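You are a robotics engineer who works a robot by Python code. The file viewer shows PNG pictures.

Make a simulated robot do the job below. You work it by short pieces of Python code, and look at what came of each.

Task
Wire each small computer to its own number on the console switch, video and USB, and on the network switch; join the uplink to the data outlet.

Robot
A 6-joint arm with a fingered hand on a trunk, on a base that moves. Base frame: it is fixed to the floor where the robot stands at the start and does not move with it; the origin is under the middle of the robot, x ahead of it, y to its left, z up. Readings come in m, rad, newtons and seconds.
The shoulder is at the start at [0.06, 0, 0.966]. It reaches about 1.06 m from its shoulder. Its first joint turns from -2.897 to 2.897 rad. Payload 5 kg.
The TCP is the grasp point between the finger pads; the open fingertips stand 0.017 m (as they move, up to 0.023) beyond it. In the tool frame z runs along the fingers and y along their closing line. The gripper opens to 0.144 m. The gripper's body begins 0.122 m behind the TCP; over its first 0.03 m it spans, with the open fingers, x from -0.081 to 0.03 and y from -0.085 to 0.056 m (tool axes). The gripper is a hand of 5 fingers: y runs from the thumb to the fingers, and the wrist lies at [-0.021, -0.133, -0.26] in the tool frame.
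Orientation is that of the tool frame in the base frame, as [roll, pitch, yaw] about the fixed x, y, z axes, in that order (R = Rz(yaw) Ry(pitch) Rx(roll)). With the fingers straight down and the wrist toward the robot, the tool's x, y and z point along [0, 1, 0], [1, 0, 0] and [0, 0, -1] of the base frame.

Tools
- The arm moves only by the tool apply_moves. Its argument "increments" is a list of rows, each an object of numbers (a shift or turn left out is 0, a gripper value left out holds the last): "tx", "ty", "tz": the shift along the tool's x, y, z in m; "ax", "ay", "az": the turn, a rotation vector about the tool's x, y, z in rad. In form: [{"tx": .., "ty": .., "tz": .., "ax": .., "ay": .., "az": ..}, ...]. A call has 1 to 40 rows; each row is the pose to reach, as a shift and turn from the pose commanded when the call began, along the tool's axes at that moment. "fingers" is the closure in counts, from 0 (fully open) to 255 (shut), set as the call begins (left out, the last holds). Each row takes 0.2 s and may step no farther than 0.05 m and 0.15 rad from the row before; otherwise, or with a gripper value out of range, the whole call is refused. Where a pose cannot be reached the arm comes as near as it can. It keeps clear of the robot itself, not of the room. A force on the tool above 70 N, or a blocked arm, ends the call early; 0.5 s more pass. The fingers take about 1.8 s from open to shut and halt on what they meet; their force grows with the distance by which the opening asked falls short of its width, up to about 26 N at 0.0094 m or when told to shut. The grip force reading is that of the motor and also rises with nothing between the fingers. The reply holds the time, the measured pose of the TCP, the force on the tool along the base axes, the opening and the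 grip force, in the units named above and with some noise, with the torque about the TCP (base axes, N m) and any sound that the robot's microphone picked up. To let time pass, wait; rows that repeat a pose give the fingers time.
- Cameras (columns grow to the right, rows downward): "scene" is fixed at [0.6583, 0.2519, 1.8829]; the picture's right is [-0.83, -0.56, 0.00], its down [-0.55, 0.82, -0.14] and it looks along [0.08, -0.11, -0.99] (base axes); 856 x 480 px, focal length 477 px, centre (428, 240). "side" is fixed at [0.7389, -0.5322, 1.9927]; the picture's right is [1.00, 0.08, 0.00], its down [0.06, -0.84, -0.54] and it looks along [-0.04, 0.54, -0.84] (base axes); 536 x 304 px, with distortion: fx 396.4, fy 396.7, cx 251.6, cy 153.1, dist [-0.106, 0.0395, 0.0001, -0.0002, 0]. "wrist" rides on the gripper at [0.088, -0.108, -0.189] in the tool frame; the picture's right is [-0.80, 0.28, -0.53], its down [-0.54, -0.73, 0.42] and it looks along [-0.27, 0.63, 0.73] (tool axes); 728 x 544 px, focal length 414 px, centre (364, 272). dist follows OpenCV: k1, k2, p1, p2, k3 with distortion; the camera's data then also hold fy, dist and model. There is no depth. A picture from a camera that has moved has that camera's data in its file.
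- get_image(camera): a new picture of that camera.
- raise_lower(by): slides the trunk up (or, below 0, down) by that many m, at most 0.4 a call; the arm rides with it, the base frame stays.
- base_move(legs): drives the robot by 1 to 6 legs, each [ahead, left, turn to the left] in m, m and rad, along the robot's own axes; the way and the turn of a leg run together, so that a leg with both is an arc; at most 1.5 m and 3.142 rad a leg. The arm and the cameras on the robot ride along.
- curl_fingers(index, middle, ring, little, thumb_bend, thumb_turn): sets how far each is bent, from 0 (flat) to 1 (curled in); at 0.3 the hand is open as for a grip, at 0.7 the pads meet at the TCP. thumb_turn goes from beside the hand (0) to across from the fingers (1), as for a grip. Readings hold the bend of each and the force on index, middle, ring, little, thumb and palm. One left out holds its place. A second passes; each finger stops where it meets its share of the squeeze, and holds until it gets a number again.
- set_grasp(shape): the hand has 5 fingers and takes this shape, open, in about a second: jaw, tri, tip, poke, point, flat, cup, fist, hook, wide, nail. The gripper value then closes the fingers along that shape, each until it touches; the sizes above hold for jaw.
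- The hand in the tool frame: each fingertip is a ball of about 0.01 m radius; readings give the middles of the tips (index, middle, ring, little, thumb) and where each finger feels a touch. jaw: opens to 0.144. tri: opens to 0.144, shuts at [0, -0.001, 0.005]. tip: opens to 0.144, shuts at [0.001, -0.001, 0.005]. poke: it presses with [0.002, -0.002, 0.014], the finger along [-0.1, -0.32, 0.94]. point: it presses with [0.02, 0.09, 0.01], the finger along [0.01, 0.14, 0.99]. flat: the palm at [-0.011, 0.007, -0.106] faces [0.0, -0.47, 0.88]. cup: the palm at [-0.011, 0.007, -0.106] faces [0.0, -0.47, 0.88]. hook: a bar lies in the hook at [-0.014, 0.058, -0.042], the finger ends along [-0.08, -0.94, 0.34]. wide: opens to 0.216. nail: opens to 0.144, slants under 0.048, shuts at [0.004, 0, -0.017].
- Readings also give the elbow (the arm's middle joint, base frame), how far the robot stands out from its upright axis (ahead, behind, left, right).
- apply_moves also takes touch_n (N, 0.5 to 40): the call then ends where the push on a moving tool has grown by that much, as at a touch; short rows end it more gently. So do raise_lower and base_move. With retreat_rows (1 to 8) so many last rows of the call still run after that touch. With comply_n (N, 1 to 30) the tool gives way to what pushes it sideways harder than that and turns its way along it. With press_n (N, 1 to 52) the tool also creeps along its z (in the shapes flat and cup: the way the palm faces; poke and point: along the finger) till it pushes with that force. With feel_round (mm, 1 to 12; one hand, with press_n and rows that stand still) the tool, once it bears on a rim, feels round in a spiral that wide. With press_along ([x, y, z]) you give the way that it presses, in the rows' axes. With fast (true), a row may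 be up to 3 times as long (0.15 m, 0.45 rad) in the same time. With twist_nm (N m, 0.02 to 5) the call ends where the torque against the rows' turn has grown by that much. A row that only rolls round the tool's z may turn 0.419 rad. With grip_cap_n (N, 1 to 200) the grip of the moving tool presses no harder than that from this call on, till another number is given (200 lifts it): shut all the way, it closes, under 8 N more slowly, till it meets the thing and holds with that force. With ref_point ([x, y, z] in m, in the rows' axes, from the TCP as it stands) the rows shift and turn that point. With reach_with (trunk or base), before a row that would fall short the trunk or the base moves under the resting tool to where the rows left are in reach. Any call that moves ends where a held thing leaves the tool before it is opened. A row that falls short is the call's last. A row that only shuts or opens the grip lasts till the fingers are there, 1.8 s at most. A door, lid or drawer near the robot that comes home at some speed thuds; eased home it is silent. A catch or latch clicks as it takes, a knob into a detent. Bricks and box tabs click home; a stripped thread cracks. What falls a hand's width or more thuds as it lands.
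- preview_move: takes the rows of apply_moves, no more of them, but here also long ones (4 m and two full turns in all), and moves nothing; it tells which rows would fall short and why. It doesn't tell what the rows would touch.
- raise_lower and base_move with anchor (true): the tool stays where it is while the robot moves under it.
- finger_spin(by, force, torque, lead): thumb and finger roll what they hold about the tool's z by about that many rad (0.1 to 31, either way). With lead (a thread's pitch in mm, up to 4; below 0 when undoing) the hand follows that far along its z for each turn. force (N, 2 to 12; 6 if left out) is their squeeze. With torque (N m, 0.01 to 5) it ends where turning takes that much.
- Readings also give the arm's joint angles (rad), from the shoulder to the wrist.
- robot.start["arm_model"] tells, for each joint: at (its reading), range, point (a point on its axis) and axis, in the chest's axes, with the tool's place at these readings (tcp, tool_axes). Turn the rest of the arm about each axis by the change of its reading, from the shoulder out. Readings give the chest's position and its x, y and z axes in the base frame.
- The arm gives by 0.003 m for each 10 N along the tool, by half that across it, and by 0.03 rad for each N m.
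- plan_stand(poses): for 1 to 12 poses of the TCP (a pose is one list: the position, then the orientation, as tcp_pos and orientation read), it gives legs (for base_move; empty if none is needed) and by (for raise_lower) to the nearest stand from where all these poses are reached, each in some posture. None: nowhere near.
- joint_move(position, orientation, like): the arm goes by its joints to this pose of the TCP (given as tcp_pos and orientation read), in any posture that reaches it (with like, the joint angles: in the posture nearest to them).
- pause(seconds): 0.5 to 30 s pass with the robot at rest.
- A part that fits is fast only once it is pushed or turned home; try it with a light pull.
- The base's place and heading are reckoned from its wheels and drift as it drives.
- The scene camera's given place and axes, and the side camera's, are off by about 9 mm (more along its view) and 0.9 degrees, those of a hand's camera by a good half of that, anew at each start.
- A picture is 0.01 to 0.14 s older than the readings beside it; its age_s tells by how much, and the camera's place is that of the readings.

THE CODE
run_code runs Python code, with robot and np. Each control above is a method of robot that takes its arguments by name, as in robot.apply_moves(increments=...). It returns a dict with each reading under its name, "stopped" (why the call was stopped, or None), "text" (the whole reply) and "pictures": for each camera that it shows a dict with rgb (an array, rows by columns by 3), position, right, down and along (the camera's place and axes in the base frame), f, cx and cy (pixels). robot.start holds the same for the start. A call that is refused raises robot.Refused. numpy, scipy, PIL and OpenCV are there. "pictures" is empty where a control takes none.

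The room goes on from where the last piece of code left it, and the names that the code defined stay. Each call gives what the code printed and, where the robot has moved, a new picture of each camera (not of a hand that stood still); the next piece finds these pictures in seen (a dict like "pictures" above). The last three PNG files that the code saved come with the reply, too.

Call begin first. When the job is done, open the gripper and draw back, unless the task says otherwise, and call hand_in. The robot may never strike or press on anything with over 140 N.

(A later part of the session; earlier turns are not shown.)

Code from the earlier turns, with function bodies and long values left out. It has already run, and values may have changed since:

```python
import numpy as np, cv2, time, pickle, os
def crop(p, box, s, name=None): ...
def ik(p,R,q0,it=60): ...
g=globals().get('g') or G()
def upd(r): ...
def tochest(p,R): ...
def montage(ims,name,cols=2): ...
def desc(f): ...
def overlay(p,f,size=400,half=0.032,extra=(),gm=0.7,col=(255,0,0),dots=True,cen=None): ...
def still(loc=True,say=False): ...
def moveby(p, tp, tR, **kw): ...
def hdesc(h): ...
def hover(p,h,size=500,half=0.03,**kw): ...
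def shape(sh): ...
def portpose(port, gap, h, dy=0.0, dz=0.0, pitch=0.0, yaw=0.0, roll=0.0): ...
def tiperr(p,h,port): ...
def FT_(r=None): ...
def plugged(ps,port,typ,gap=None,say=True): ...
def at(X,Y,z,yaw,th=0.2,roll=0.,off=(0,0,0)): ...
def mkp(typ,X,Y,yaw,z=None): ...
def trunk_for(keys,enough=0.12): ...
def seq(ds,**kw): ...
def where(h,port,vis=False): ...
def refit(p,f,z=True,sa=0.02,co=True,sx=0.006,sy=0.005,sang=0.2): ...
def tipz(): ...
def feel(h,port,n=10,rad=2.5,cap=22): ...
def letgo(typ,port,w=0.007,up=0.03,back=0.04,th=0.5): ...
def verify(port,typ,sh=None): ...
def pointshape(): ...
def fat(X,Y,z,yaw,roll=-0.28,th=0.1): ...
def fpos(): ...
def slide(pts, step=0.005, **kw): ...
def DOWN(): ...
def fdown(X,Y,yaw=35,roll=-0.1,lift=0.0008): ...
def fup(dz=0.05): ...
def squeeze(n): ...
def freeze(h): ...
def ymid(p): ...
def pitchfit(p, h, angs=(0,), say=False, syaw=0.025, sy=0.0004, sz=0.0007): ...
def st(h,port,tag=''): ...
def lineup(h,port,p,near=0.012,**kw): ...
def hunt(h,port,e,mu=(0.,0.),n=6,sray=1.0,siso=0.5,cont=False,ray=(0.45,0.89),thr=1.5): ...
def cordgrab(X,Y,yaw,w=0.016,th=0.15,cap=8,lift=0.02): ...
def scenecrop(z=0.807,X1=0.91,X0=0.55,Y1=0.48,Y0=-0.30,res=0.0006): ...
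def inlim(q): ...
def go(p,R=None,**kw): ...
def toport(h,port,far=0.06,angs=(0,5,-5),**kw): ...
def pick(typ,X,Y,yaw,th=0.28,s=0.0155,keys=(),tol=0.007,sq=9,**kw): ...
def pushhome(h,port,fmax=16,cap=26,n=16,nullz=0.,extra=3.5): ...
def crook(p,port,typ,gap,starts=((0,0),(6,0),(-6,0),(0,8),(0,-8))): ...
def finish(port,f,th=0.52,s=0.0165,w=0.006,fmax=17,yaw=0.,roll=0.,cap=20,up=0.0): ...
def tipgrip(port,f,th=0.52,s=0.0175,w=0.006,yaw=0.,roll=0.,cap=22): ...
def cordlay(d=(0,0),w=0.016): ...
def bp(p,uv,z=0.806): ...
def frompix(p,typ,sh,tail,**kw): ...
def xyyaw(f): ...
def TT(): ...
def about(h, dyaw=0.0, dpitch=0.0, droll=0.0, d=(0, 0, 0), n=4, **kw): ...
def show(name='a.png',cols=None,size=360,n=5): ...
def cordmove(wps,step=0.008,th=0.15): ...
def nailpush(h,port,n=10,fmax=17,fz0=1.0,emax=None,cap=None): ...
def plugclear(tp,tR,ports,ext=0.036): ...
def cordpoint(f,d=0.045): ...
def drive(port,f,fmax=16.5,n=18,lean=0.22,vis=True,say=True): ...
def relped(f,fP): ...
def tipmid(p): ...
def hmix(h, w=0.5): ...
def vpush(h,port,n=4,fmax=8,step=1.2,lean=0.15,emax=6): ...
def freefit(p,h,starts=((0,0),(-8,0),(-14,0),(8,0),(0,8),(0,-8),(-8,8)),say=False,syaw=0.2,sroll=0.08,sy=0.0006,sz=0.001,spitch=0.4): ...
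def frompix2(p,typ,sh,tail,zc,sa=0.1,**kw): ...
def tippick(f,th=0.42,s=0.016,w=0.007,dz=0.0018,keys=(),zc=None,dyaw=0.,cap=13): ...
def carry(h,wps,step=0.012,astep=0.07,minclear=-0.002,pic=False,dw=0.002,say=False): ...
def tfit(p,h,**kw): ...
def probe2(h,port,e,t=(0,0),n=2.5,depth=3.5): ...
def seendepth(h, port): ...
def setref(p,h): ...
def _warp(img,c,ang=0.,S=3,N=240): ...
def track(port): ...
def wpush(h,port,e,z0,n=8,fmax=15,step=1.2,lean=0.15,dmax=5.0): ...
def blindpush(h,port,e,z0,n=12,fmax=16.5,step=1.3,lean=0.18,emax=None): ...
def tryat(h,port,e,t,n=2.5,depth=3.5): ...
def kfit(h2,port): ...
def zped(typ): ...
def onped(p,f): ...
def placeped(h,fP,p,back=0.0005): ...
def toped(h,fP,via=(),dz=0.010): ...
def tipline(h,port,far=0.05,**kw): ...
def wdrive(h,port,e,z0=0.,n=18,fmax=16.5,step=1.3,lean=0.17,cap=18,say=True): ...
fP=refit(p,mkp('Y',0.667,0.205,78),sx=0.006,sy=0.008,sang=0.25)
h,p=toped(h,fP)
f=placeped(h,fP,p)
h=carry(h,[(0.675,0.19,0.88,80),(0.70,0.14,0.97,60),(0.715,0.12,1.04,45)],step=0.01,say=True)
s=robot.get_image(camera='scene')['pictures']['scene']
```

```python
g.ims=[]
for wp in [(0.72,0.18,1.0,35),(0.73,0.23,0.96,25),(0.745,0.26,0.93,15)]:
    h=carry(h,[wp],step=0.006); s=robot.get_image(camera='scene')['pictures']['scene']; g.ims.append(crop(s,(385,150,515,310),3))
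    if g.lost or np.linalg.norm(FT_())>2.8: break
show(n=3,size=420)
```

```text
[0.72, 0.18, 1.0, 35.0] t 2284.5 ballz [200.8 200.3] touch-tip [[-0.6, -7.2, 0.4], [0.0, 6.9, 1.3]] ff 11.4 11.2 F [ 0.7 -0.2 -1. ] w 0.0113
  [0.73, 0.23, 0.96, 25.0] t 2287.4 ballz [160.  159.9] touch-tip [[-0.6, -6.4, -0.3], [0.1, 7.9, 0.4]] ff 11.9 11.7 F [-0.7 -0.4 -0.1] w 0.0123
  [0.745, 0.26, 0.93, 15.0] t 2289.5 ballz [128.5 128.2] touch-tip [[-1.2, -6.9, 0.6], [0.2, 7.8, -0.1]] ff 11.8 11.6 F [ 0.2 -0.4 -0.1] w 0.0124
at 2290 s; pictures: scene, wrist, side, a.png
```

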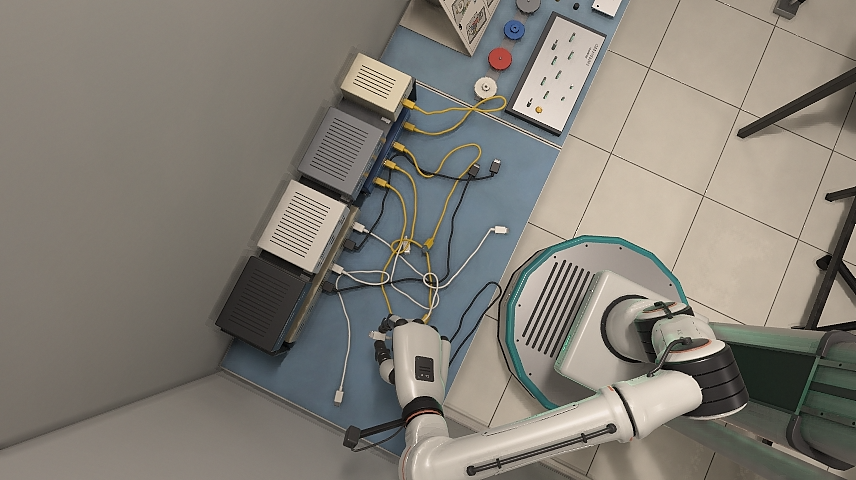

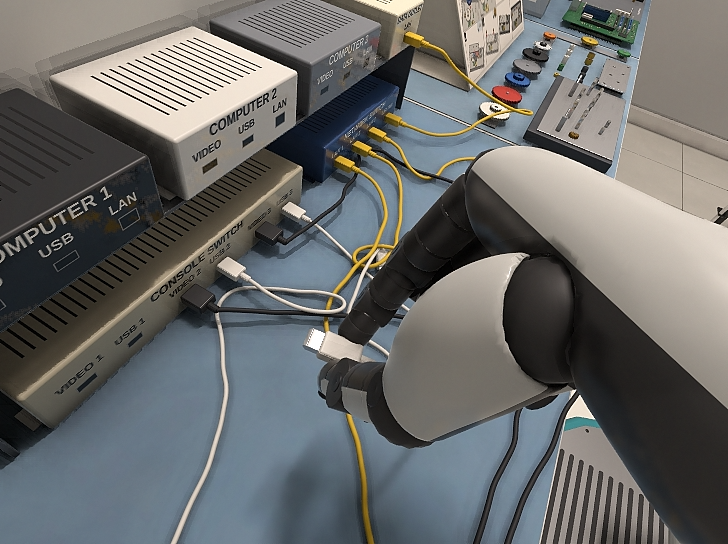

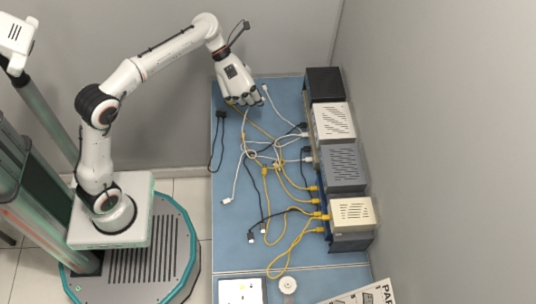

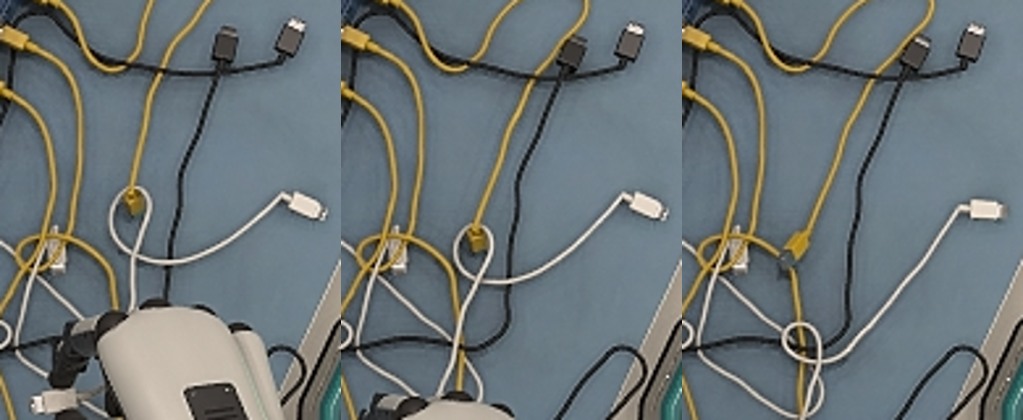

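```python
g.ims=[]
for gp in (0.05,-0.013): print(plugclear(*portpose('U1',gp,h),['V2']))
h=carry(h,[(0.80,0.278,0.875,0)]); assert not g.lost
hm,e=tipline(h,'U1')
e,e2=tryat(hm,'U1',e,(0,0)); print(tipz())
show(n=4,size=400)
```

```text
(0.0, 0.82, (np.float64(0.0238), 'w56', 'left'), {'V2': (np.float64(0.0428), 'hand(0.003, 0.031, -0.016)')})
(0.0, 0.35, (np.float64(0.0137), 'hand(0.007, 0.046, -0.046)', 'dev'), {'V2': (np.float64(0.0115), 'hand(0.003, 0.031, -0.016)')})
  [0.8, 0.278, 0.875, 0.0] t 2291.4 ballz [75.3 74.9] touch-tip [[-0.2, -6.1, -0.6], [-0.3, 9.4, 0.8]] ff 10.8 10.8 F [-0.9 -0.6 -1.4] w 0.012
far  W tilt 17.1 yaw -2.4 roll 2.7 pinch(mm) [-16.5   0.3  -0.8] tip [24.7 -0.7 11.7] rms 0.2 dR 8.4
line W tilt 24.4 yaw -2.8 roll 1.7 pinch(mm) [-16.3   1.7  -1.6] tip [23.8  0.5 14.1] rms 0.2 [-14.1   0.2   1.1] [ 0.2 -0.2 -0.2] t 2297.6 ballz [18.7 18.4] touch-tip [[-1.5, -6.3, -0.2], [1.0, 8.7, 0.8]] ff 11.7 11.7 F [-0.2 -0.4 -0.1] w 0.0124
  near [-5.1 -0.4 -0.8] [-0.3  0.3 -0.1] (19, 1.14, array([-0.9, -1.1,  0.3, -1.1, -2. , -0.7]))
  near [-3.9  0.4  0.3] [-0.5  0.3  0. ] (18, 1.66, array([-1.2, -0.9, -0. , -0.9, -1.5, -0.3]))
  near [-2.6  0.3 -0.3] [-0.4  0.2 -0. ] (19, 1.59, array([ 0.1, -0.2,  0. , -0.7, -2.2, -0.4]))
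  try (0, 0) stop [0.  0.8 0.2] F [-1.5 -0.5 -0.5] Ty 0.01 ff 11.9 w 0.0123 
    on [0.3 0.4 0.8] F [-3.3  0.3 -0.3] Ty 0.01 ff 11.2 w 0.0124 
     seen [-0.4  1.2  0.4] turn -2.0 match 0.98 [-0.01  0.01 -0.02]
t 2305.6 ballz [18.1 16.8] touch-tip [[-0.8, -7.2, 0.8], [1.7, 7.6, -0.5]] ff 11.2 11.6 F [-3.3  0.3 -0.3] w 0.0124
at 2306 s; pictures: scene, wrist, side, a.png
```

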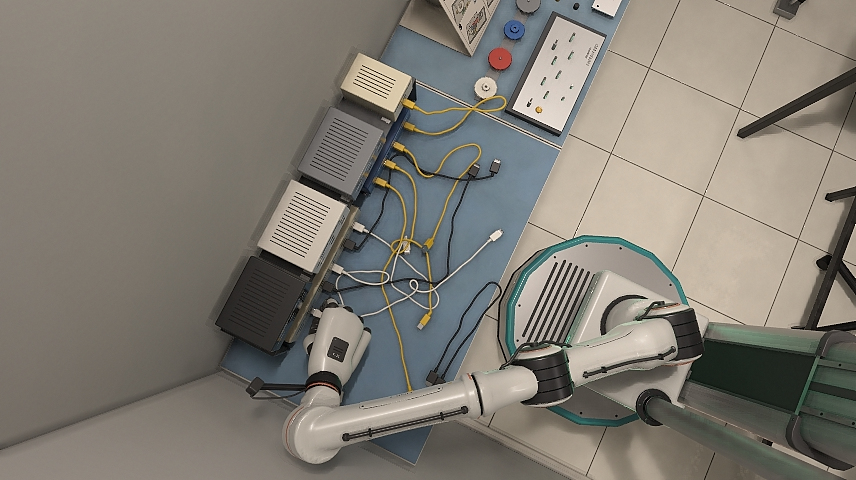

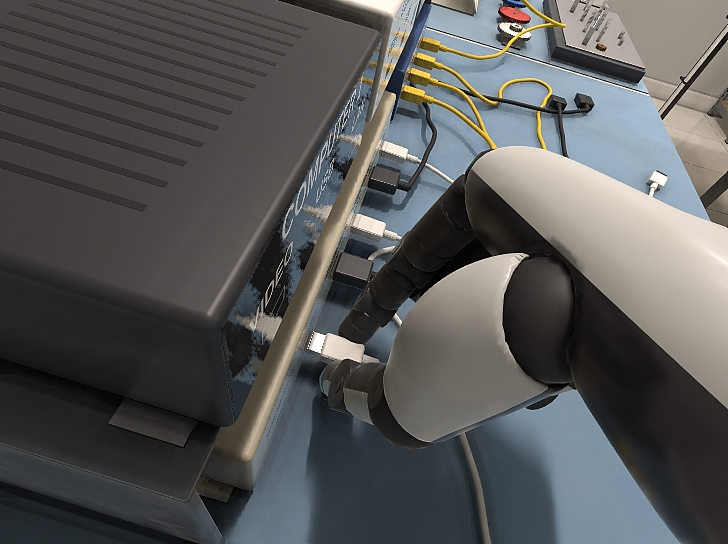

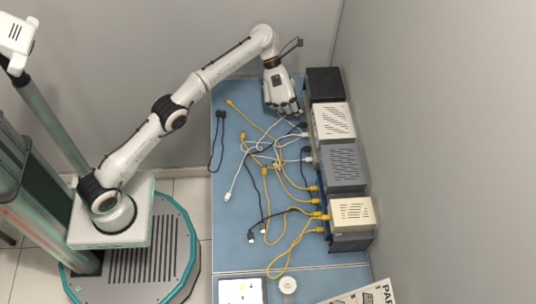

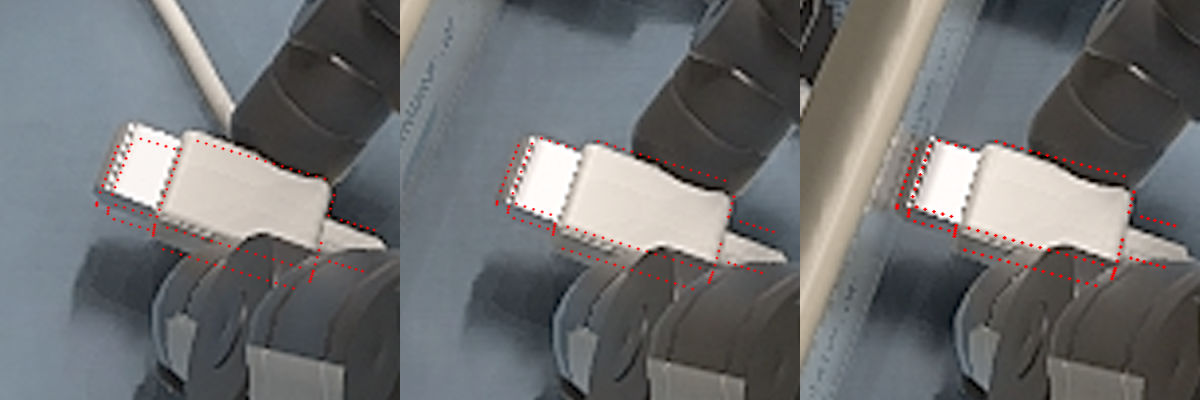

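```python
import inspect
port='U1'
seq([(-2,0,0),(-5,0,0),(-8,0,0),(-11,0,0),(-11,0,0)])
p=still(); h1=tfit(p,hm); print(hdesc(h1)); print(hdesc(hm)); print(hdesc(h['h0']))
print(*[x.round(1) for x in tiperr(p,h1,port)], *[x.round(1) for x in tiperr(p,hm,port)], FT_())
g.ims=[hover(p,h1,size=500),hover(p,hm,size=500)]; show(size=500)
```

```text
W tilt 17.3 yaw -3.2 roll 3.2 pinch(mm) [-16.1   0.6  -0.6] tip [24.3 -0.8 12. ] rms 0.28 sd [0.2  0.26 0.42 0.84 1.36 0.83]
W tilt 24.4 yaw -2.8 roll 1.7 pinch(mm) [-16.3   1.7  -1.6] tip [23.8  0.5 14.1] rms 0.25 sd [0.18 0.24 0.4  0.88 1.05 0.74]
W tilt 25.5 yaw -2.9 roll 1.5 pinch(mm) [-15.5   0.3  -0.7] tip [22.5 -1.  15. ] rms 0.15 sd [0.22 0.28 0.41 1.4  1.48 0.94]
[-10.1   1.6   2.3] [ 0.3 -6.7  1.1] [-9.7  0.2  0.2] [-0.4  0.3  0.1] [-0.2114  0.486  -0.6   ]
at 2307 s; pictures: scene, wrist, side, a.png
```

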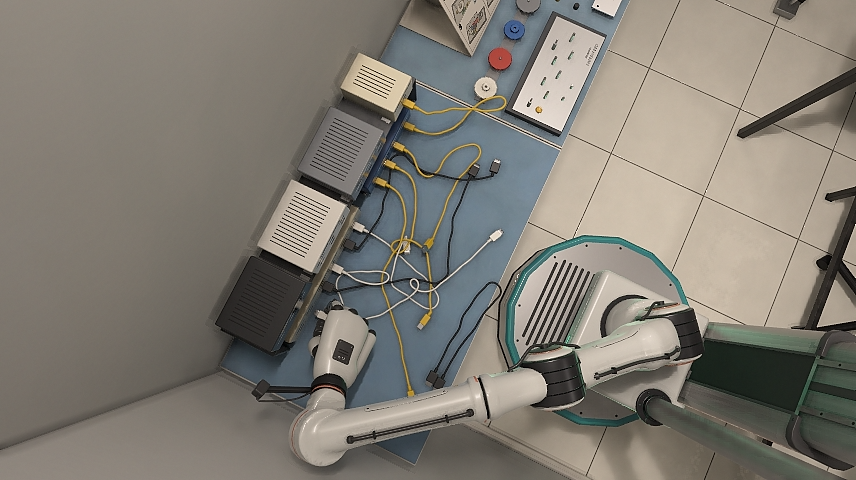

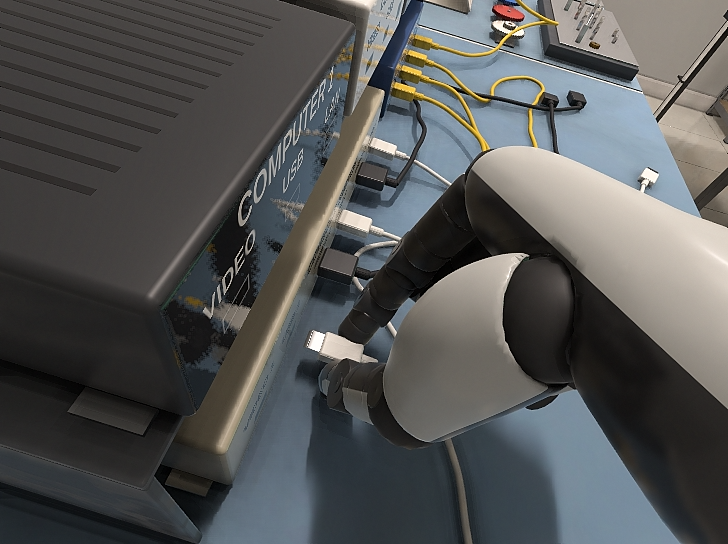

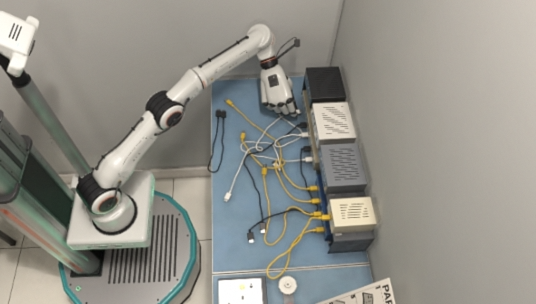

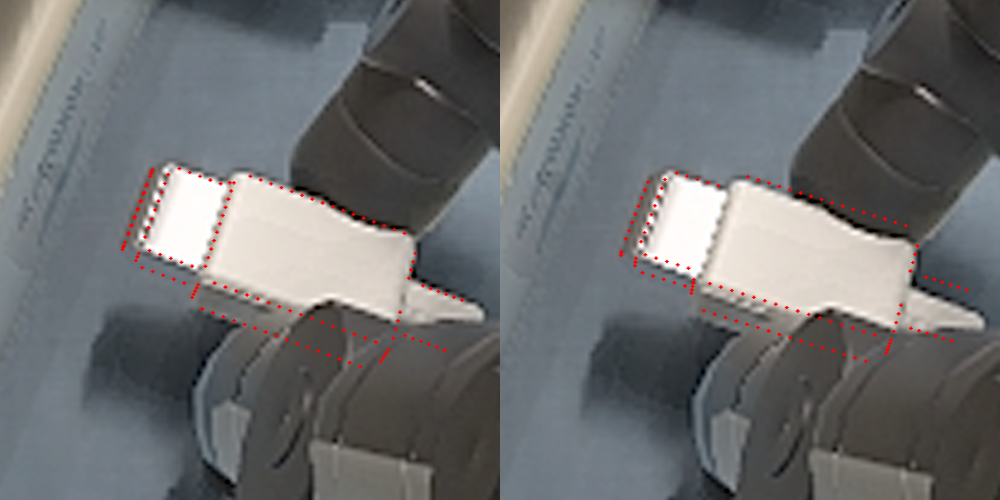

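```python
h0=h['h0']; h1['h0']=h0
hm=hmix(h1,0.25); hm['h0']=h0; print(hdesc(hm))
moveby(p,*portpose(port,0.014,hm),step=0.003,astep=0.03,minclear=-0.012,touch_n=6,say=False)
p=still(); h1=tfit(p,hm); h1['h0']=h0; hm=hmix(h1,0.25); hm['h0']=h0; print('line',hdesc(hm)[:88],*[x.round(1) for x in tiperr(p,hm,port)],tipz())
setref(p,hm); g.ims=[hover(p,hm)]
moveby(p,*portpose(port,0.005,hm),step=0.004,minclear=-0.012,touch_n=5,say=False)
for it in range(3):
    upd(robot.pause(seconds=0.5)); e,a,_=where(hm,port); print('  near',e.round(1),a.round(1),g.lastp.get('loc'))
    if abs(e[1])<0.35 and abs(e[2])<0.6: break
    if it<2: seq([(min(1.0,-2.5-e[0]),*(-e[1:]*0.75))]*3)
g.snap=False
e,e2=tryat(hm,port,e,(0,0)); show()
```

```text
W tilt 19.4 yaw -3.2 roll 2.7 pinch(mm) [-16.1   0.9  -0.9] tip [24.1 -0.5 12.6] rms 0.28 sd [0.2  0.26 0.42 0.84 1.36 0.83]
line W tilt 17.0 yaw -2.7 roll 3.2 pinch(mm) [-16.4   0.8  -1. ] tip [24.7 -0.3 11.6] rms 0.3 [-14.7  -1.1   0.6] [-0.2 -2.1  0.2] t 2308.9 ballz [18.  17.3] touch-tip [[-0.8, -6.7, -0.3], [0.2, 9.2, 0.1]] ff 10.9 10.8 F [-0.2 -0.2 -0.4] w 0.0123
Traceback (most recent call last):
  File "code250", line 6, in <module>
    moveby(p,*portpose(port,0.005,hm),step=0.004,minclear=-0.012,touch_n=5,say=False)
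    ~~~~~~^^^^^^^^^^^^^^^^^^^^^^^^^^^^^^^^^^^^^^^^^^^^^^^^^^^^^^^^^^^^^^^^^^^^^^^^^^^
RuntimeError: path not ok {'q': array([-0.6419,  0.9544,  0.    ,  0.5722, -1.4746,  2.2395,  1.4826]), 'err': 0.0223, 'lim': 0.526, 'jump': 0.371, 'clear': (np.float64(-0.0093), 'hand(0, 0.018, 0.004)', 'table')}
at 2309 s; pictures: scene, wrist, side
```

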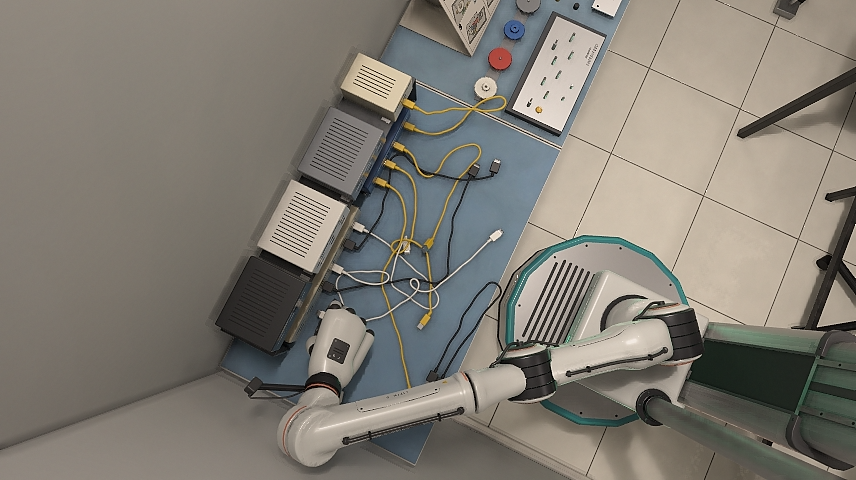

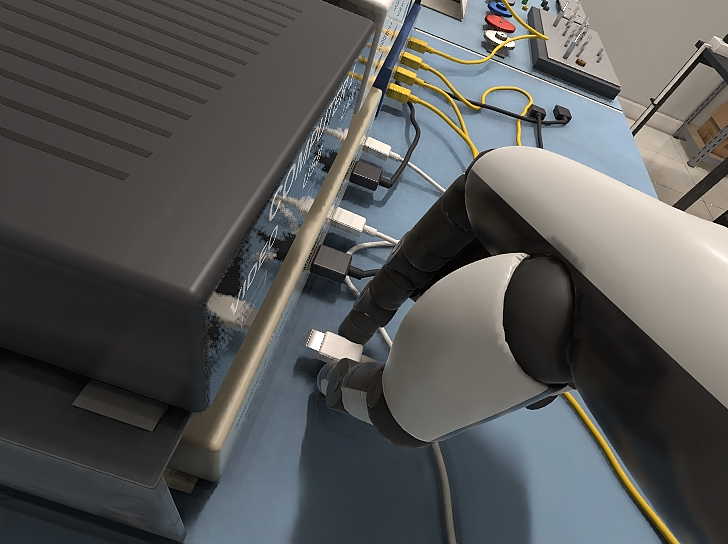

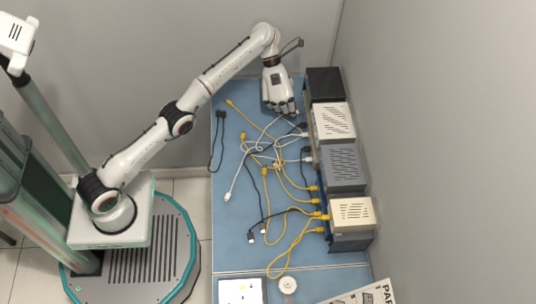

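```python
import os; print(os.getcwd(), sorted(os.listdir('.'))[:80])
print({k:v for k,v in g.r.items() if k not in('text','pictures')})
g.ims=[hover(p,h1,size=500),hover(p,hm,size=500)]; show(size=500)
```

```text
/workdir/runs/start0 ['.link', '.mark', '.new', '.shown', 'a.png', 'b.png', 'c.png', 'lib1.py', 'lib10.py', 'lib11.py', 'lib12.py', 'lib13.py', 'lib14.py', 'lib15.py', 'lib16.py', 'lib17.py', 'lib18.py', 'lib19.py', 'lib2.py', 'lib20.py', 'lib21.py', 'lib22.py', 'lib3.py', 'lib4.py', 'lib5.py', 'lib6.py', 'lib7.py', 'lib8.py', 'lib9.py', 'lib9b.py', 'now.json', 'pics', 'printed.txt']
{'stopped': None, 'time': 2308.9, 'tcp_pos': [0.8093, 0.4059, 0.8225], 'orientation': [3.089, -0.336, 0.111], 'force': [0.0, 0.4, -0.1], 'mean force': [-0.21, -0.28, -0.44], 'torque': [0.02, 0.01, 0.01], 'width': 0.0123, 'finger_force': 13.3, 'shape': 'tip', 'bend': [0.67, 1.0, 1.0, 1.0, 0.67, 1.0], 'finger forces': [10.9, 0.0, 0.1, 0.0, 10.8, 0.0], 'fingertips': [[0.0017, 0.0149, 0.005], [-0.0116, -0.0024, -0.0826], [-0.0365, -0.0051, -0.0933], [-0.0529, -0.0077, -0.0997], [0.0008, -0.0165, 0.0038]], 'touch': [[0.0009, 0.0082, 0.0047], None, None, None, [0.001, -0.0073, 0.0039]], 'joint angles': [-0.653, 1.155, 0.0, 0.19, -1.791, 2.529, 1.127], 'elbow': [0.4139, 0.2563, 0.9294], 'trunk travel left (down, up)': [-0.229, 0.361], 'robot x, y, heading': [0.1159, 0.0077, 0.143], 'stands out': [0.778, 0.319, 0.508, 0.319], 'chest position': [0.1187, 0.0092, 0.8207], 'chest axes': [[0.9901, 0.14, -0.0015], [-0.1401, 0.9901, -0.0017], [0.0012, 0.0019, 1.0]]}
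at 2309 s; pictures: a.png
```

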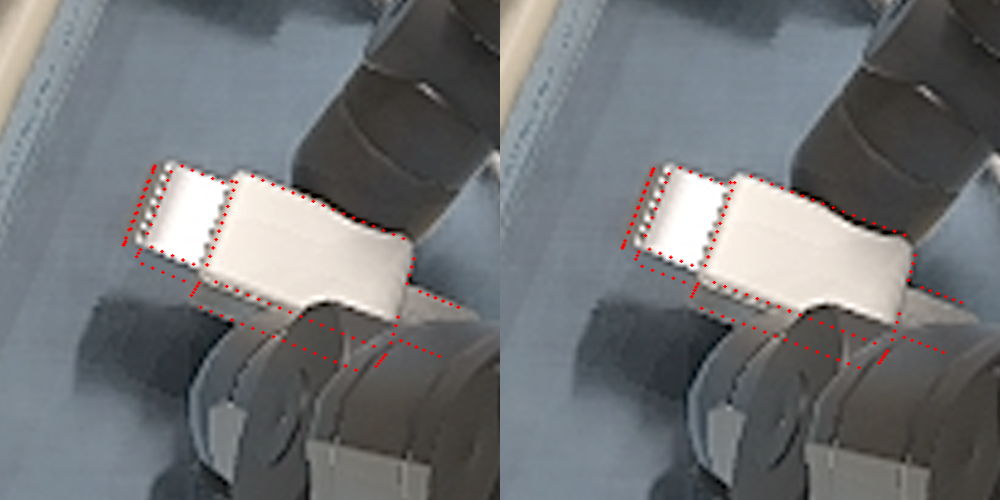

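```python
import subprocess
print(subprocess.run("grep -n -A16 'def trunk_for' lib*.py | tail -24; grep -n -A8 'def tochest' lib*.py | tail -10; grep -n -A8 'def portpose' lib*.py | tail -12; grep -n -A12 'def letgo' lib*.py | tail -14;  grep -n -A14 'def verify' lib*.py | tail -16",shell=True,capture_output=True,text=True).stdout)
```

```text
lib16.py:17:def trunk_for(keys,enough=0.12):
lib16.py-18-    s0=pathscore(keys,0)
lib16.py-19-    if s0>=enough: return s0
lib16.py-20-    if g.p[2]<0.90: go(g.p+[0,0,0.91-g.p[2]],minclear=-0.04,say=False)
lib16.py-21-    opts=[(pathscore(keys,z-g.cp[2])-0.1*abs(z-g.cp[2]),z) for z in (0.82,0.87,0.92,0.97,1.03,1.1)]; s,z=max(opts); print('trunk',round(s0,2),[(round(a,2),b) for a,b in opts])
lib16.py-22-    if s>s0+0.02 and abs(z-g.cp[2])>0.015:
lib16.py-23-        if z<g.cp[2] and g.p[2]+z-g.cp[2]<0.9: go(g.p+[0,0,0.9-(g.p[2]+z-g.cp[2])],minclear=-0.04,say=False)
lib16.py-24-        upd(robot.raise_lower(by=float(z-g.cp[2])))
lib16.py-25-    return s
lib2.py:44:def tochest(p,R): return g.cR.T@(p-g.cp), g.cR.T@R
lib2.py-45-def brief(r=None):
lib2.py-46-    r=r or g.r
lib2.py-47-    print('t',r['time'],'p',r['tcp_pos'],'o',r['orientation'],'F',r.get('mean force',r['force']),'w',r['width'],'ff',r['finger forces'],'q',r['joint angles'],'stop',r['stopped'])
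lib12.py:47:def portpose(port,gap,h,dy=0.,dz=0.,pitch=0.,yaw=0.,roll=0.):
lib12.py-48-    # tool pose that puts the plug's tip gap before the socket's mouth
lib12.py-49-    y,z=PORT[port]; Rp=RT()@rv([0,0,yaw])@rv([0,-pitch,0])@rv([roll,0,0]); tR=Rp@h['R'].T; tip=h['pos']+h['R'][:,0]*h['D'][3]
lib12.py-50-    return t2b((0.9-gap,y+dy,z+dz))-tR@tip,tR
lib12.py-51-def tiperr(p,h,port):
lib12.py-52-    f=inworld(h,*toolof(p)); tip=b2t(f['pos']+f['R'][:,0]*h['D'][3]); e=Rot.from_matrix(RT().T@f['R']).as_euler('ZYX',degrees=True)
lib12.py-53-    return (tip-np.r_[0.9,PORT[port]])*1000,e
lib12.py-54-def inhand(ps,h,h0=None,co=True,sx=0.004,sy=0.003,sang=0.15,ymid=None,sa=0.06,sroll=0.06,sz=0.0007):
lib12.py-55-    ps=ps if isinstance(ps,list) else [ps]; qs=[]; occs=[]; h0=h0 or h.get('h0',h)
lib20.py:44:def letgo(typ,port,w=0.007,up=0.03,back=0.04,th=0.5):
lib20.py-45-    for k in range(4):
lib20.py-46-        F=FT_()
lib20.py-47-        if F[0]>-2.5: break
lib20.py-48-        seq([(F[0]/2.6,0,0)]*3)
lib20.py-49-    fingers(g.DIM[typ][1]+w,rows=3,grip_cap_n=200)
lib20.py-50-    go(g.p+RT()@[-0.003,0,up],step=0.006,minclear=-0.02,say=False,hold=0)
lib20.py-51-def verify(port,typ,sh=None):
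lib20.py-52-    y,z=PORT[port]; tp,tR=at(0.845,y+0.012,z+0.034,0,th=0.5); go(tp,tR,step=0.01,minclear=0.0,say=False); p=still()
lib20.py-53-    f=plugged(p,port,typ); g.ims.append(overlay(p,f,500,0.035)); return f
lib20.py:51:def verify(port,typ,sh=None):
lib20.py-52-    y,z=PORT[port]; tp,tR=at(0.845,y+0.012,z+0.034,0,th=0.5); go(tp,tR,step=0.01,minclear=0.0,say=False); p=still()
lib20.py-53-    f=plugged(p,port,typ); g.ims.append(overlay(p,f,500,0.035)); return f
at 2309 s; pictures: none, as the robot has not moved
```

```python
for tilt_w in (0.0,0.3,0.5):
    hh=hmix(h1,tilt_w) if tilt_w else h1
    tp,tR=portpose('U1',-0.014,hh)
    out=[]
    for dz in (-0.1,-0.05,0,0.05,0.1,0.15,0.2,0.25,0.3):
        q0=np.array([-0.66,0.9,0,0.7,-1.5,2.2,1.4])
        q,e_=ik(*tochest(tp-[0,0,dz],tR),q0.copy()); out.append((dz,round(e_,4),round(q[3],2)))
    print(hdesc(hh)[:30],out)
print(robot.start['arm_model'])
```

```text
W tilt 14.2 yaw -2.5 roll 3.8  [(-0.1, 0.0774, np.float64(-0.17)), (-0.05, 0.0584, np.float64(-0.15)), (0, 0.0415, np.float64(-0.14)), (0.05, 0.0282, np.float64(-0.1)), (0.1, 0.0183, np.float64(-0.06)), (0.15, 0.0207, np.float64(0.25)), (0.2, 0.008, np.float64(0.23)), (0.25, 0.0077, np.float64(0.23)), (0.3, 0.0063, np.float64(0.45))]
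W tilt 17.6 yaw -2.7 roll 3.1  [(-0.1, 0.0625, np.float64(-0.16)), (-0.05, 0.0438, np.float64(-0.14)), (0, 0.0281, np.float64(-0.11)), (0.05, 0.0187, np.float64(0.01)), (0.1, 0.0042, np.float64(0.17)), (0.15, 0.0, np.float64(0.41)), (0.2, 0.0, np.float64(0.5)), (0.25, 0.0, np.float64(0.51)), (0.3, 0.0, np.float64(0.46))]
W tilt 19.8 yaw -2.8 roll 2.6  [(-0.1, 0.053, np.float64(-0.16)), (-0.05, 0.0348, np.float64(-0.13)), (0, 0.019, np.float64(-0.1)), (0.05, 0.0066, np.float64(0.33)), (0.1, 0.0, np.float64(0.44)), (0.15, 0.0, np.float64(0.57)), (0.2, 0.0, np.float64(0.62)), (0.25, 0.0, np.float64(0.63)), (0.3, 0.0, np.float64(0.59))]
{'at': [0.47717, -0.17907, 0.0, 1.56818, -0.09338, 1.39469, -0.90722], 'range': [[-2.86234, 2.86234], [-1.46608, 2.05949], [0.0, 0.0], [0.03491, 2.56563], [-2.86234, 2.86234], [-2.86234, 2.86234], [-3.00197, 3.00197]], 'point': [[0.0596, -0.0001, -0.1714], [0.0596, -0.0001, 0.0003], [0.0427, 0.0086, 0.1047], [0.0377, 0.0111, 0.3553], [0.1461, -0.0449, 0.4176], [0.3898, -0.1709, 0.4681], [0.4319, -0.1709, 0.4122]], 'axis': [[0.0004, 0.0001, -1.0], [0.4593, 0.8883, 0.0003], [0.0, 0.0, 0.0], [0.4593, 0.8883, 0.0003], [0.8736, -0.4517, 0.181], [0.8459, 0.5332, 0.0114], [0.6021, -0.0001, -0.7984]], 'slides': [False, False, False, False, False, False, False], 'tcp': [0.5232, -0.1497, 0.2079], 'tool_axes': [[0.0002, 1.0, 0.0], [1.0, -0.0002, 0.0004], [0.0004, 0.0, -1.0]]}
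at 2309 s; pictures: none, as the robot has not moved
```

```python
seq([(-4,0,1),(-8,0,2),(-12,0,3),(-16,0,4),(-16,0,4)])
print(tipz())
r=robot.raise_lower(by=0.2,anchor=True); upd(r); print(r['stopped'],tipz(),g.r['joint angles'],g.cp)
p=still(); h2=tfit(p,hm); print(hdesc(h2)); print(*[x.round(1) for x in tiperr(p,h2,port)])
tp,tR=portpose('U1',-0.012,hm); print(plugclear(tp,tR,['V2']))
g.ims=[hover(p,h2,size=500)]; show(size=500)
```

```text
t 2310.3 ballz [23. 22.] touch-tip [[-0.9, -6.6, 0.0], [1.0, 8.7, 0.1]] ff 10.9 10.9 F [0.2 0.8 0. ] w 0.0119
None t 2313.8 ballz [23.6 21.5] touch-tip [[-0.4, -7.9, 0.4], [1.1, 7.3, -0.1]] ff 11.8 11.7 F [-0.9  1.1 -0.4] w 0.015 [-0.667, 1.016, 0.0, 0.925, -1.29, 1.822, 1.981] [0.1188 0.0092 1.0189]
W tilt 15.6 yaw -3.2 roll 2.9 pinch(mm) [-16.6  -0.1  -0.8] tip [24.9 -1.5 11.1] rms 0.26 sd [0.18 0.26 0.42 0.87 1.33 0.77]
[-29.6   1.5   5.2] [ 0.5 -3.8 -0. ]
(0.0, 0.45, (np.float64(0.008), 'hand(0.007, 0.046, -0.046)', 'dev'), {'V2': (np.float64(0.0132), 'hand(0.003, 0.031, -0.016)')})
at 2314 s; pictures: scene, wrist, side, a.png
```

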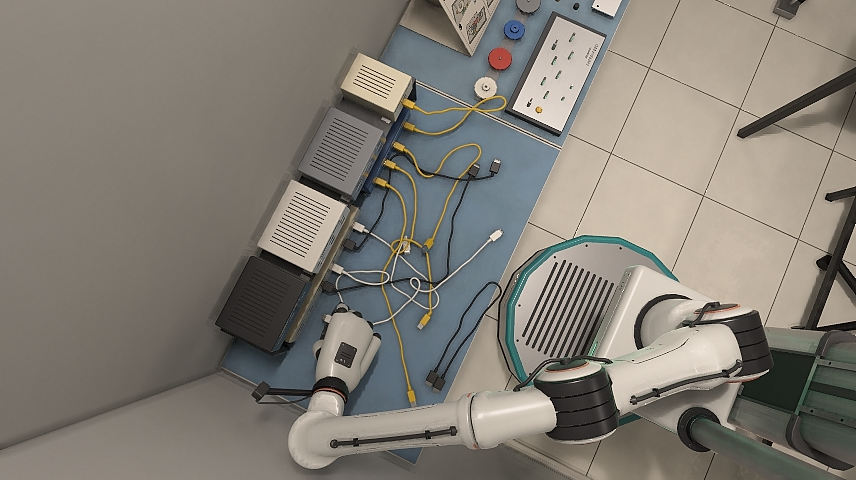

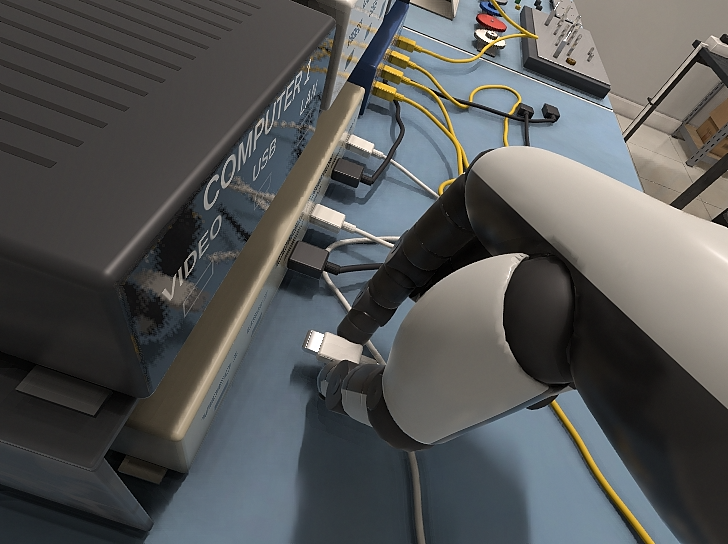

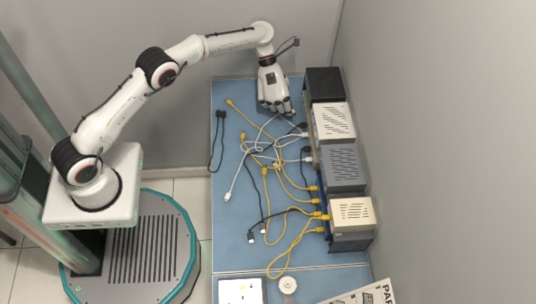

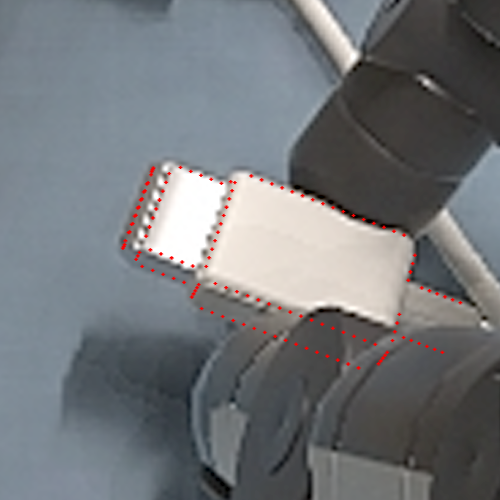

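```python
h2['h0']=h0; hm=hmix(h2,0.3); hm['h0']=h0; print(hdesc(hm))
moveby(p,*portpose(port,0.014,hm),step=0.004,astep=0.03,minclear=-0.012,touch_n=6,say=False)
p=still(); h1=tfit(p,hm); h1['h0']=h0; hm=hmix(h1,0.35); hm['h0']=h0; print('line',hdesc(hm)[:88],*[x.round(1) for x in tiperr(p,hm,port)],tipz())
setref(p,hm); g.ims=[hover(p,hm)]
moveby(p,*portpose(port,0.005,hm),step=0.004,minclear=-0.012,touch_n=5,say=False)
for it in range(3):
    upd(robot.pause(seconds=0.5)); e,a,_=where(hm,port); print('  near',e.round(1),a.round(1),g.lastp.get('loc'))
    if abs(e[1])<0.35 and abs(e[2])<0.6: break
    if it<2: seq([(min(1.0,-2.5-e[0]),*(-e[1:]*0.75))]*3)
g.snap=False
e,e2=tryat(hm,port,e,(0,0)); show()
```

```text
W tilt 18.6 yaw -3.1 roll 2.4 pinch(mm) [-16.5   0.4  -1. ] tip [24.6 -0.9 12.2] rms 0.26 sd [0.18 0.26 0.42 0.87 1.33 0.77]
line W tilt 18.8 yaw -1.9 roll 2.9 pinch(mm) [-16.6   1.4  -1. ] tip [24.6  0.6 12.4] rms 0.3 [-15.1  -3.6   0.1] [-1.4  0.4  0.1] t 2316.3 ballz [17.4 19.2] touch-tip [[0.4, -7.1, -1.5], [-0.3, 8.1, 1.8]] ff 10.9 10.9 F [0.1 0.2 0. ] w 0.0111
  near [-4.8  0.2  0.6] [ 0.1 -0.1  0.3] (14, 0.73, array([-1.1, -0.4, -0.6, -1.3,  0.1,  2. ]))
  near [-4.1 -0.6  0.2] [ 0.1 -0.1  0.2] (14, 0.54, array([-0.8, -0.6,  0.2, -0.9, -0. ,  0.9]))
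  near [-3.1  0.6  1.1] [ 0.1 -0.2  0.2] (14, 0.32, array([-1.3, -1.2, -0.3, -0.7,  0.2,  1. ]))
  try (0, 0) stop [-0.2  0.1 -0.8] F [-2.1  0.2 -0.2] Ty 0.04 ff 11.7 w 0.0132 
    on [ 0.1  0.4 -0.5] F [-2.8 -0.3 -0.2] Ty 0.02 ff 11.9 w 0.0132 
     seen [-0.9  1.6 -1.2] turn -2.0 match 0.95 [ 0.03  0.02 -0.03]
at 2324 s; pictures: scene, wrist, side, a.png
```

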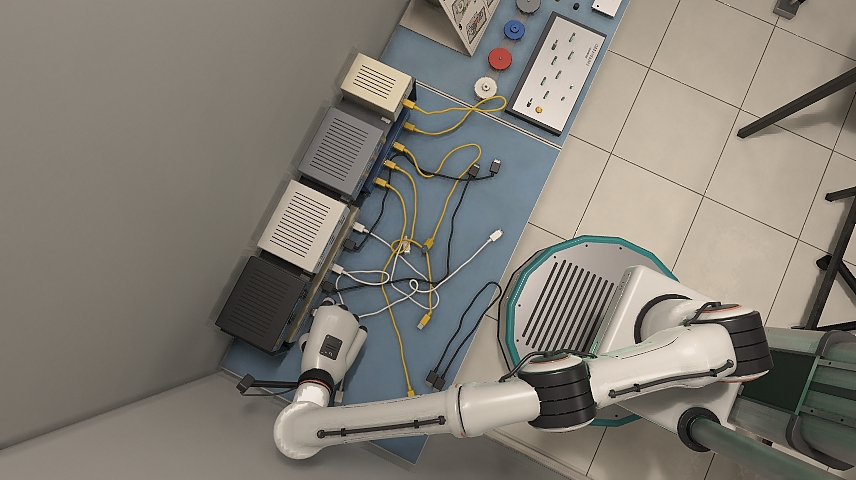

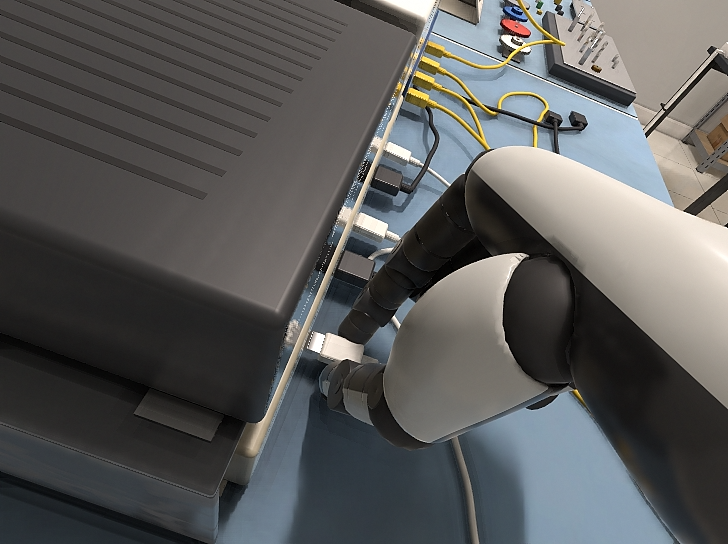

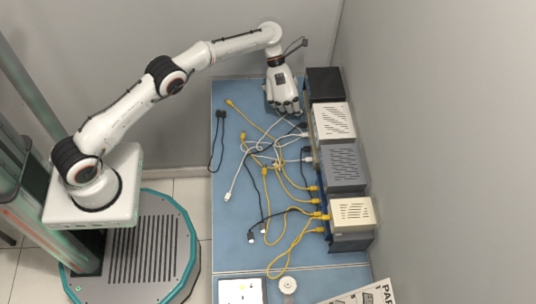

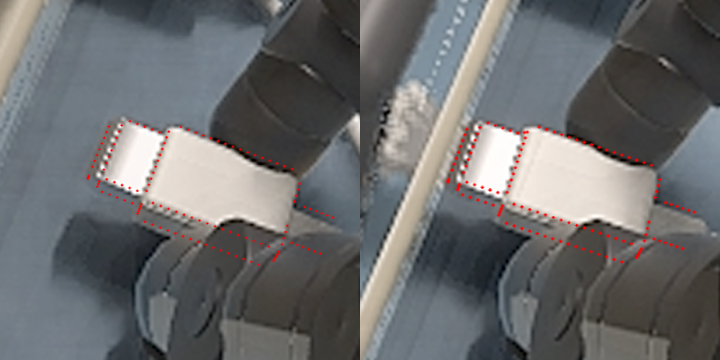

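```python
g.ims=[]
for t in [(-1.1,0.4),(-1.1,-1.2),(-0.2,1.5)]:
    e,e2=tryat(hm,port,e,t)
    if e2[0]>=0.5 or e[0]>1.6: break
show()
```

```text
try (-1.1, 0.4) stop [ 0.7 -0.9  0. ] F [-1.8 -1.2 -0.9] Ty 0.07 ff 12.1 w 0.0137 
    on [ 1.1 -1.1 -0.1] F [-3.3 -1.  -0.5] Ty 0.07 ff 11.9 w 0.0137 
     seen [ 0.6 -1.2  0. ] turn 1.0 match 0.95 [ 0.01  0.07 -0.05]
at 2329 s; pictures: scene, wrist, side, a.png
```

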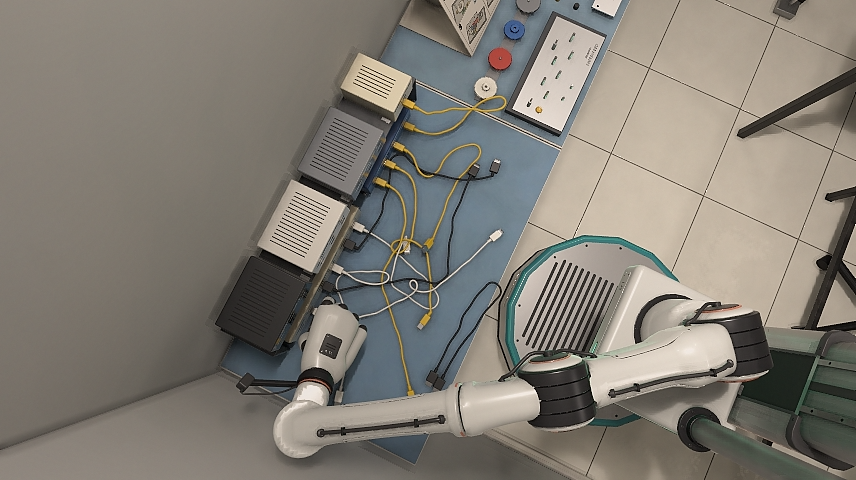

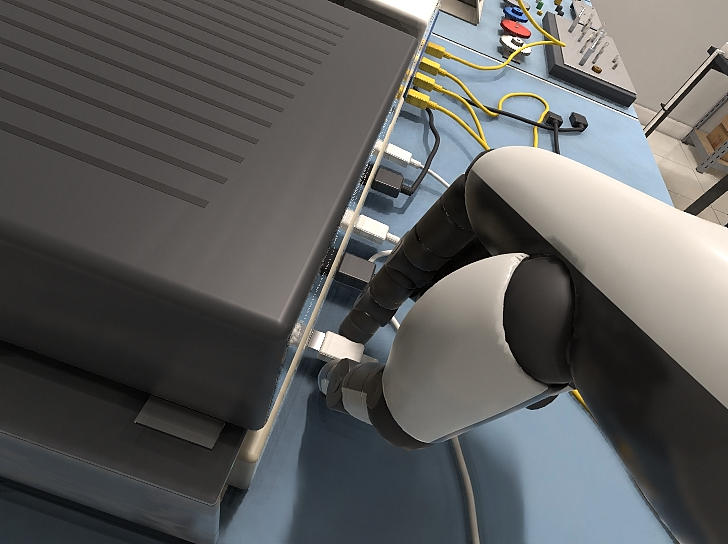

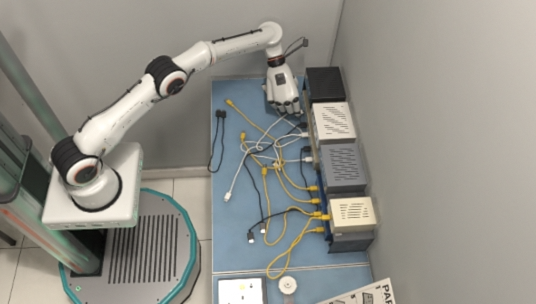

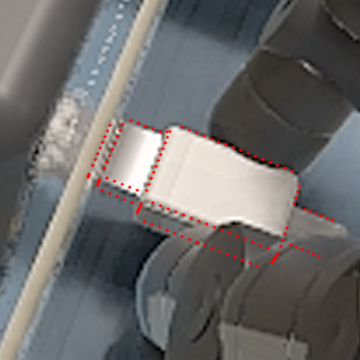

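```python
g.ims=[]
e,e2=wdrive(hm,port,e); show(size=400)
```

```text
push [ 1.9 -1.6 -0.3] F [-4.4 -0.9 -0.1] ff 12.0 w 0.0137 | seen [ 1.  -1.4 -0.4] turn 0 m 0.95 
  push [ 2.4 -1.3 -0. ] F [-5.8 -1.1 -0.9] ff 12.4 w 0.0138 | seen [ 1.2 -1.3  0.1] turn 0 m 0.94 
  push [ 3.1 -1.8  0.4] F [-7.3 -1.3 -0.5] ff 12.2 w 0.0136 | seen [ 1.6 -1.1  0.1] turn -2 m 0.93 
  push [ 3.6 -1.1  0.7] F [-8.9 -2.9 -0.5] ff 12.5 w 0.0141 | seen [ 1.8 -1.1  0.8] turn 0 m 0.93 
  push [ 4.9 -1.6 -0.2] F [-9.5 -1.5 -0.5] ff 12.4 w 0.015 | seen [ 2.9 -0.9 -0.5] turn -3 m 0.93 
  push [ 6.2 -1.2 -0.5] F [-11.3  -2.2  -0.4] ff 12.2 w 0.0138 | seen [ 1.6 -1.3 -0. ] turn 0 m 0.82 
  push [ 6.6 -0.8 -0.6] F [-13.6  -2.6  -0.3] ff 17.4 w 0.0132 | seen [ 0.8 -1.1  0.1] turn 0 m 0.71 
  push [ 9.1 -1.  -0.2] F [-10.2  -1.5  -0.5] ff 16.6 w 0.0132 | seen [ 5.6 -5.8  2.9] turn 12 m 0.45 ['heard: snap']
  push [10.1 -1.2 -0.1] F [-10.7  -0.7  -0.5] ff 16.2 w 0.0132 | seen [ 6.3 -6.2  3.1] turn 12 m 0.44 
  push [10.4 -1.1 -0.4] F [-11.9  -1.4   0.1] ff 16.2 w 0.0133 | seen [16.8 -9.2  3.9] turn 12 m 0.42 
  push [11.  -0.6 -0.3] F [-16.7  -1.6   0.2] ff 17.1 w 0.0133 | seen [17.3 -8.6  3.9] turn 12 m 0.55 
t 2339.2 ballz [17.8 18.3] touch-tip [[0.5, -6.0, -0.1], [-0.6, 7.8, 0.3]] ff 17.1 14.8 F [-16.7  -1.6   0.2] w 0.0133
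at 2339 s; pictures: scene, wrist, side, a.png
```

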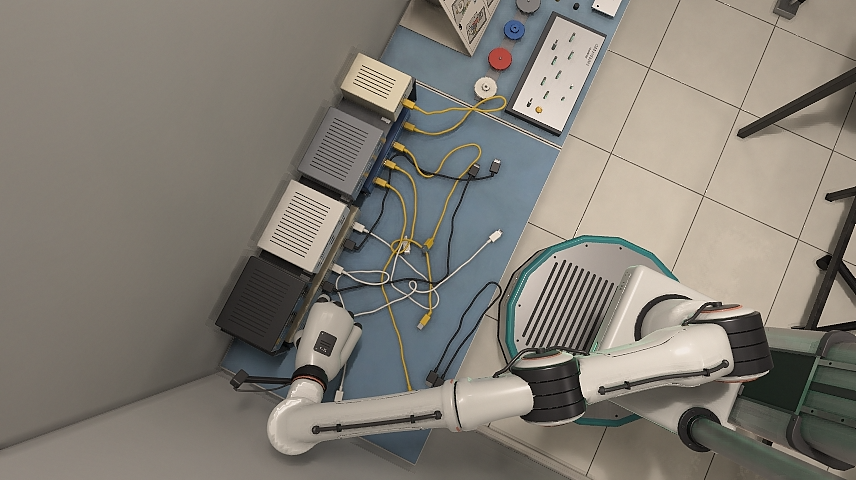

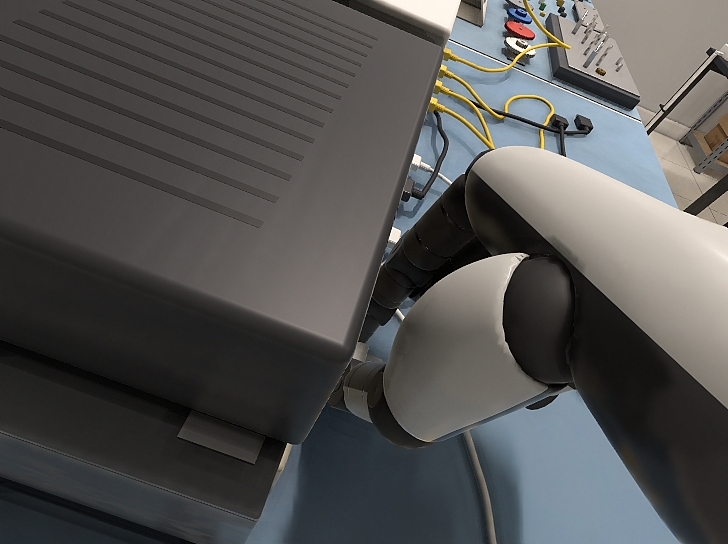

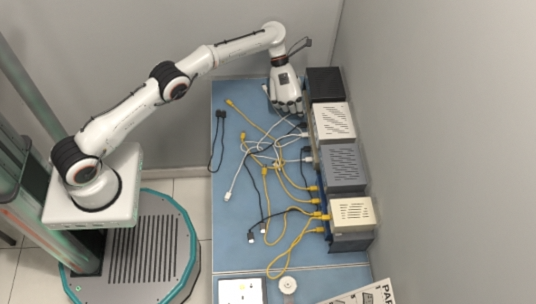

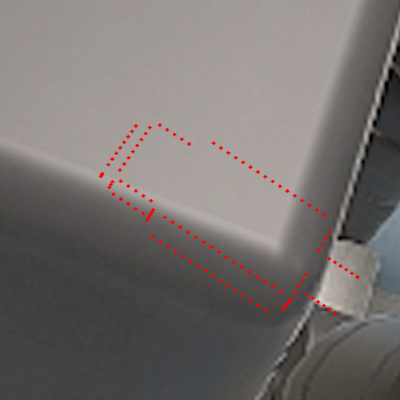

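```python
g.ims=[]
letgo('W','U1',w=0.007); f=verify('U1','W'); 
for pt,ty in (('V2','K'),('U2','W'),('V3','K'),('U3','W')):
    try: plugged(g.lastp if False else still(),pt,ty)
    except Exception as ex: print(pt,ex)
show(size=500)
```

```text
U1 gap -0.3 mm off [ 0. -0.] ypr [-0.1  1.7  2.3] rms 0.20
V2 gap 0.0 mm off [-0.  -0.1] ypr [ 0.6 -0.8  0.1] rms 0.17
U2 gap 0.0 mm off [-0.1  0. ] ypr [-1.4 -1.6  0.9] rms 0.23
V3 gap 0.1 mm off [-0.1  0.2] ypr [0.4 0.  1.4] rms 0.16
U3 gap 0.1 mm off [-0.1  0.1] ypr [-1.  -2.5  1. ] rms 0.26
at 2348 s; pictures: scene, wrist, side, a.png
```

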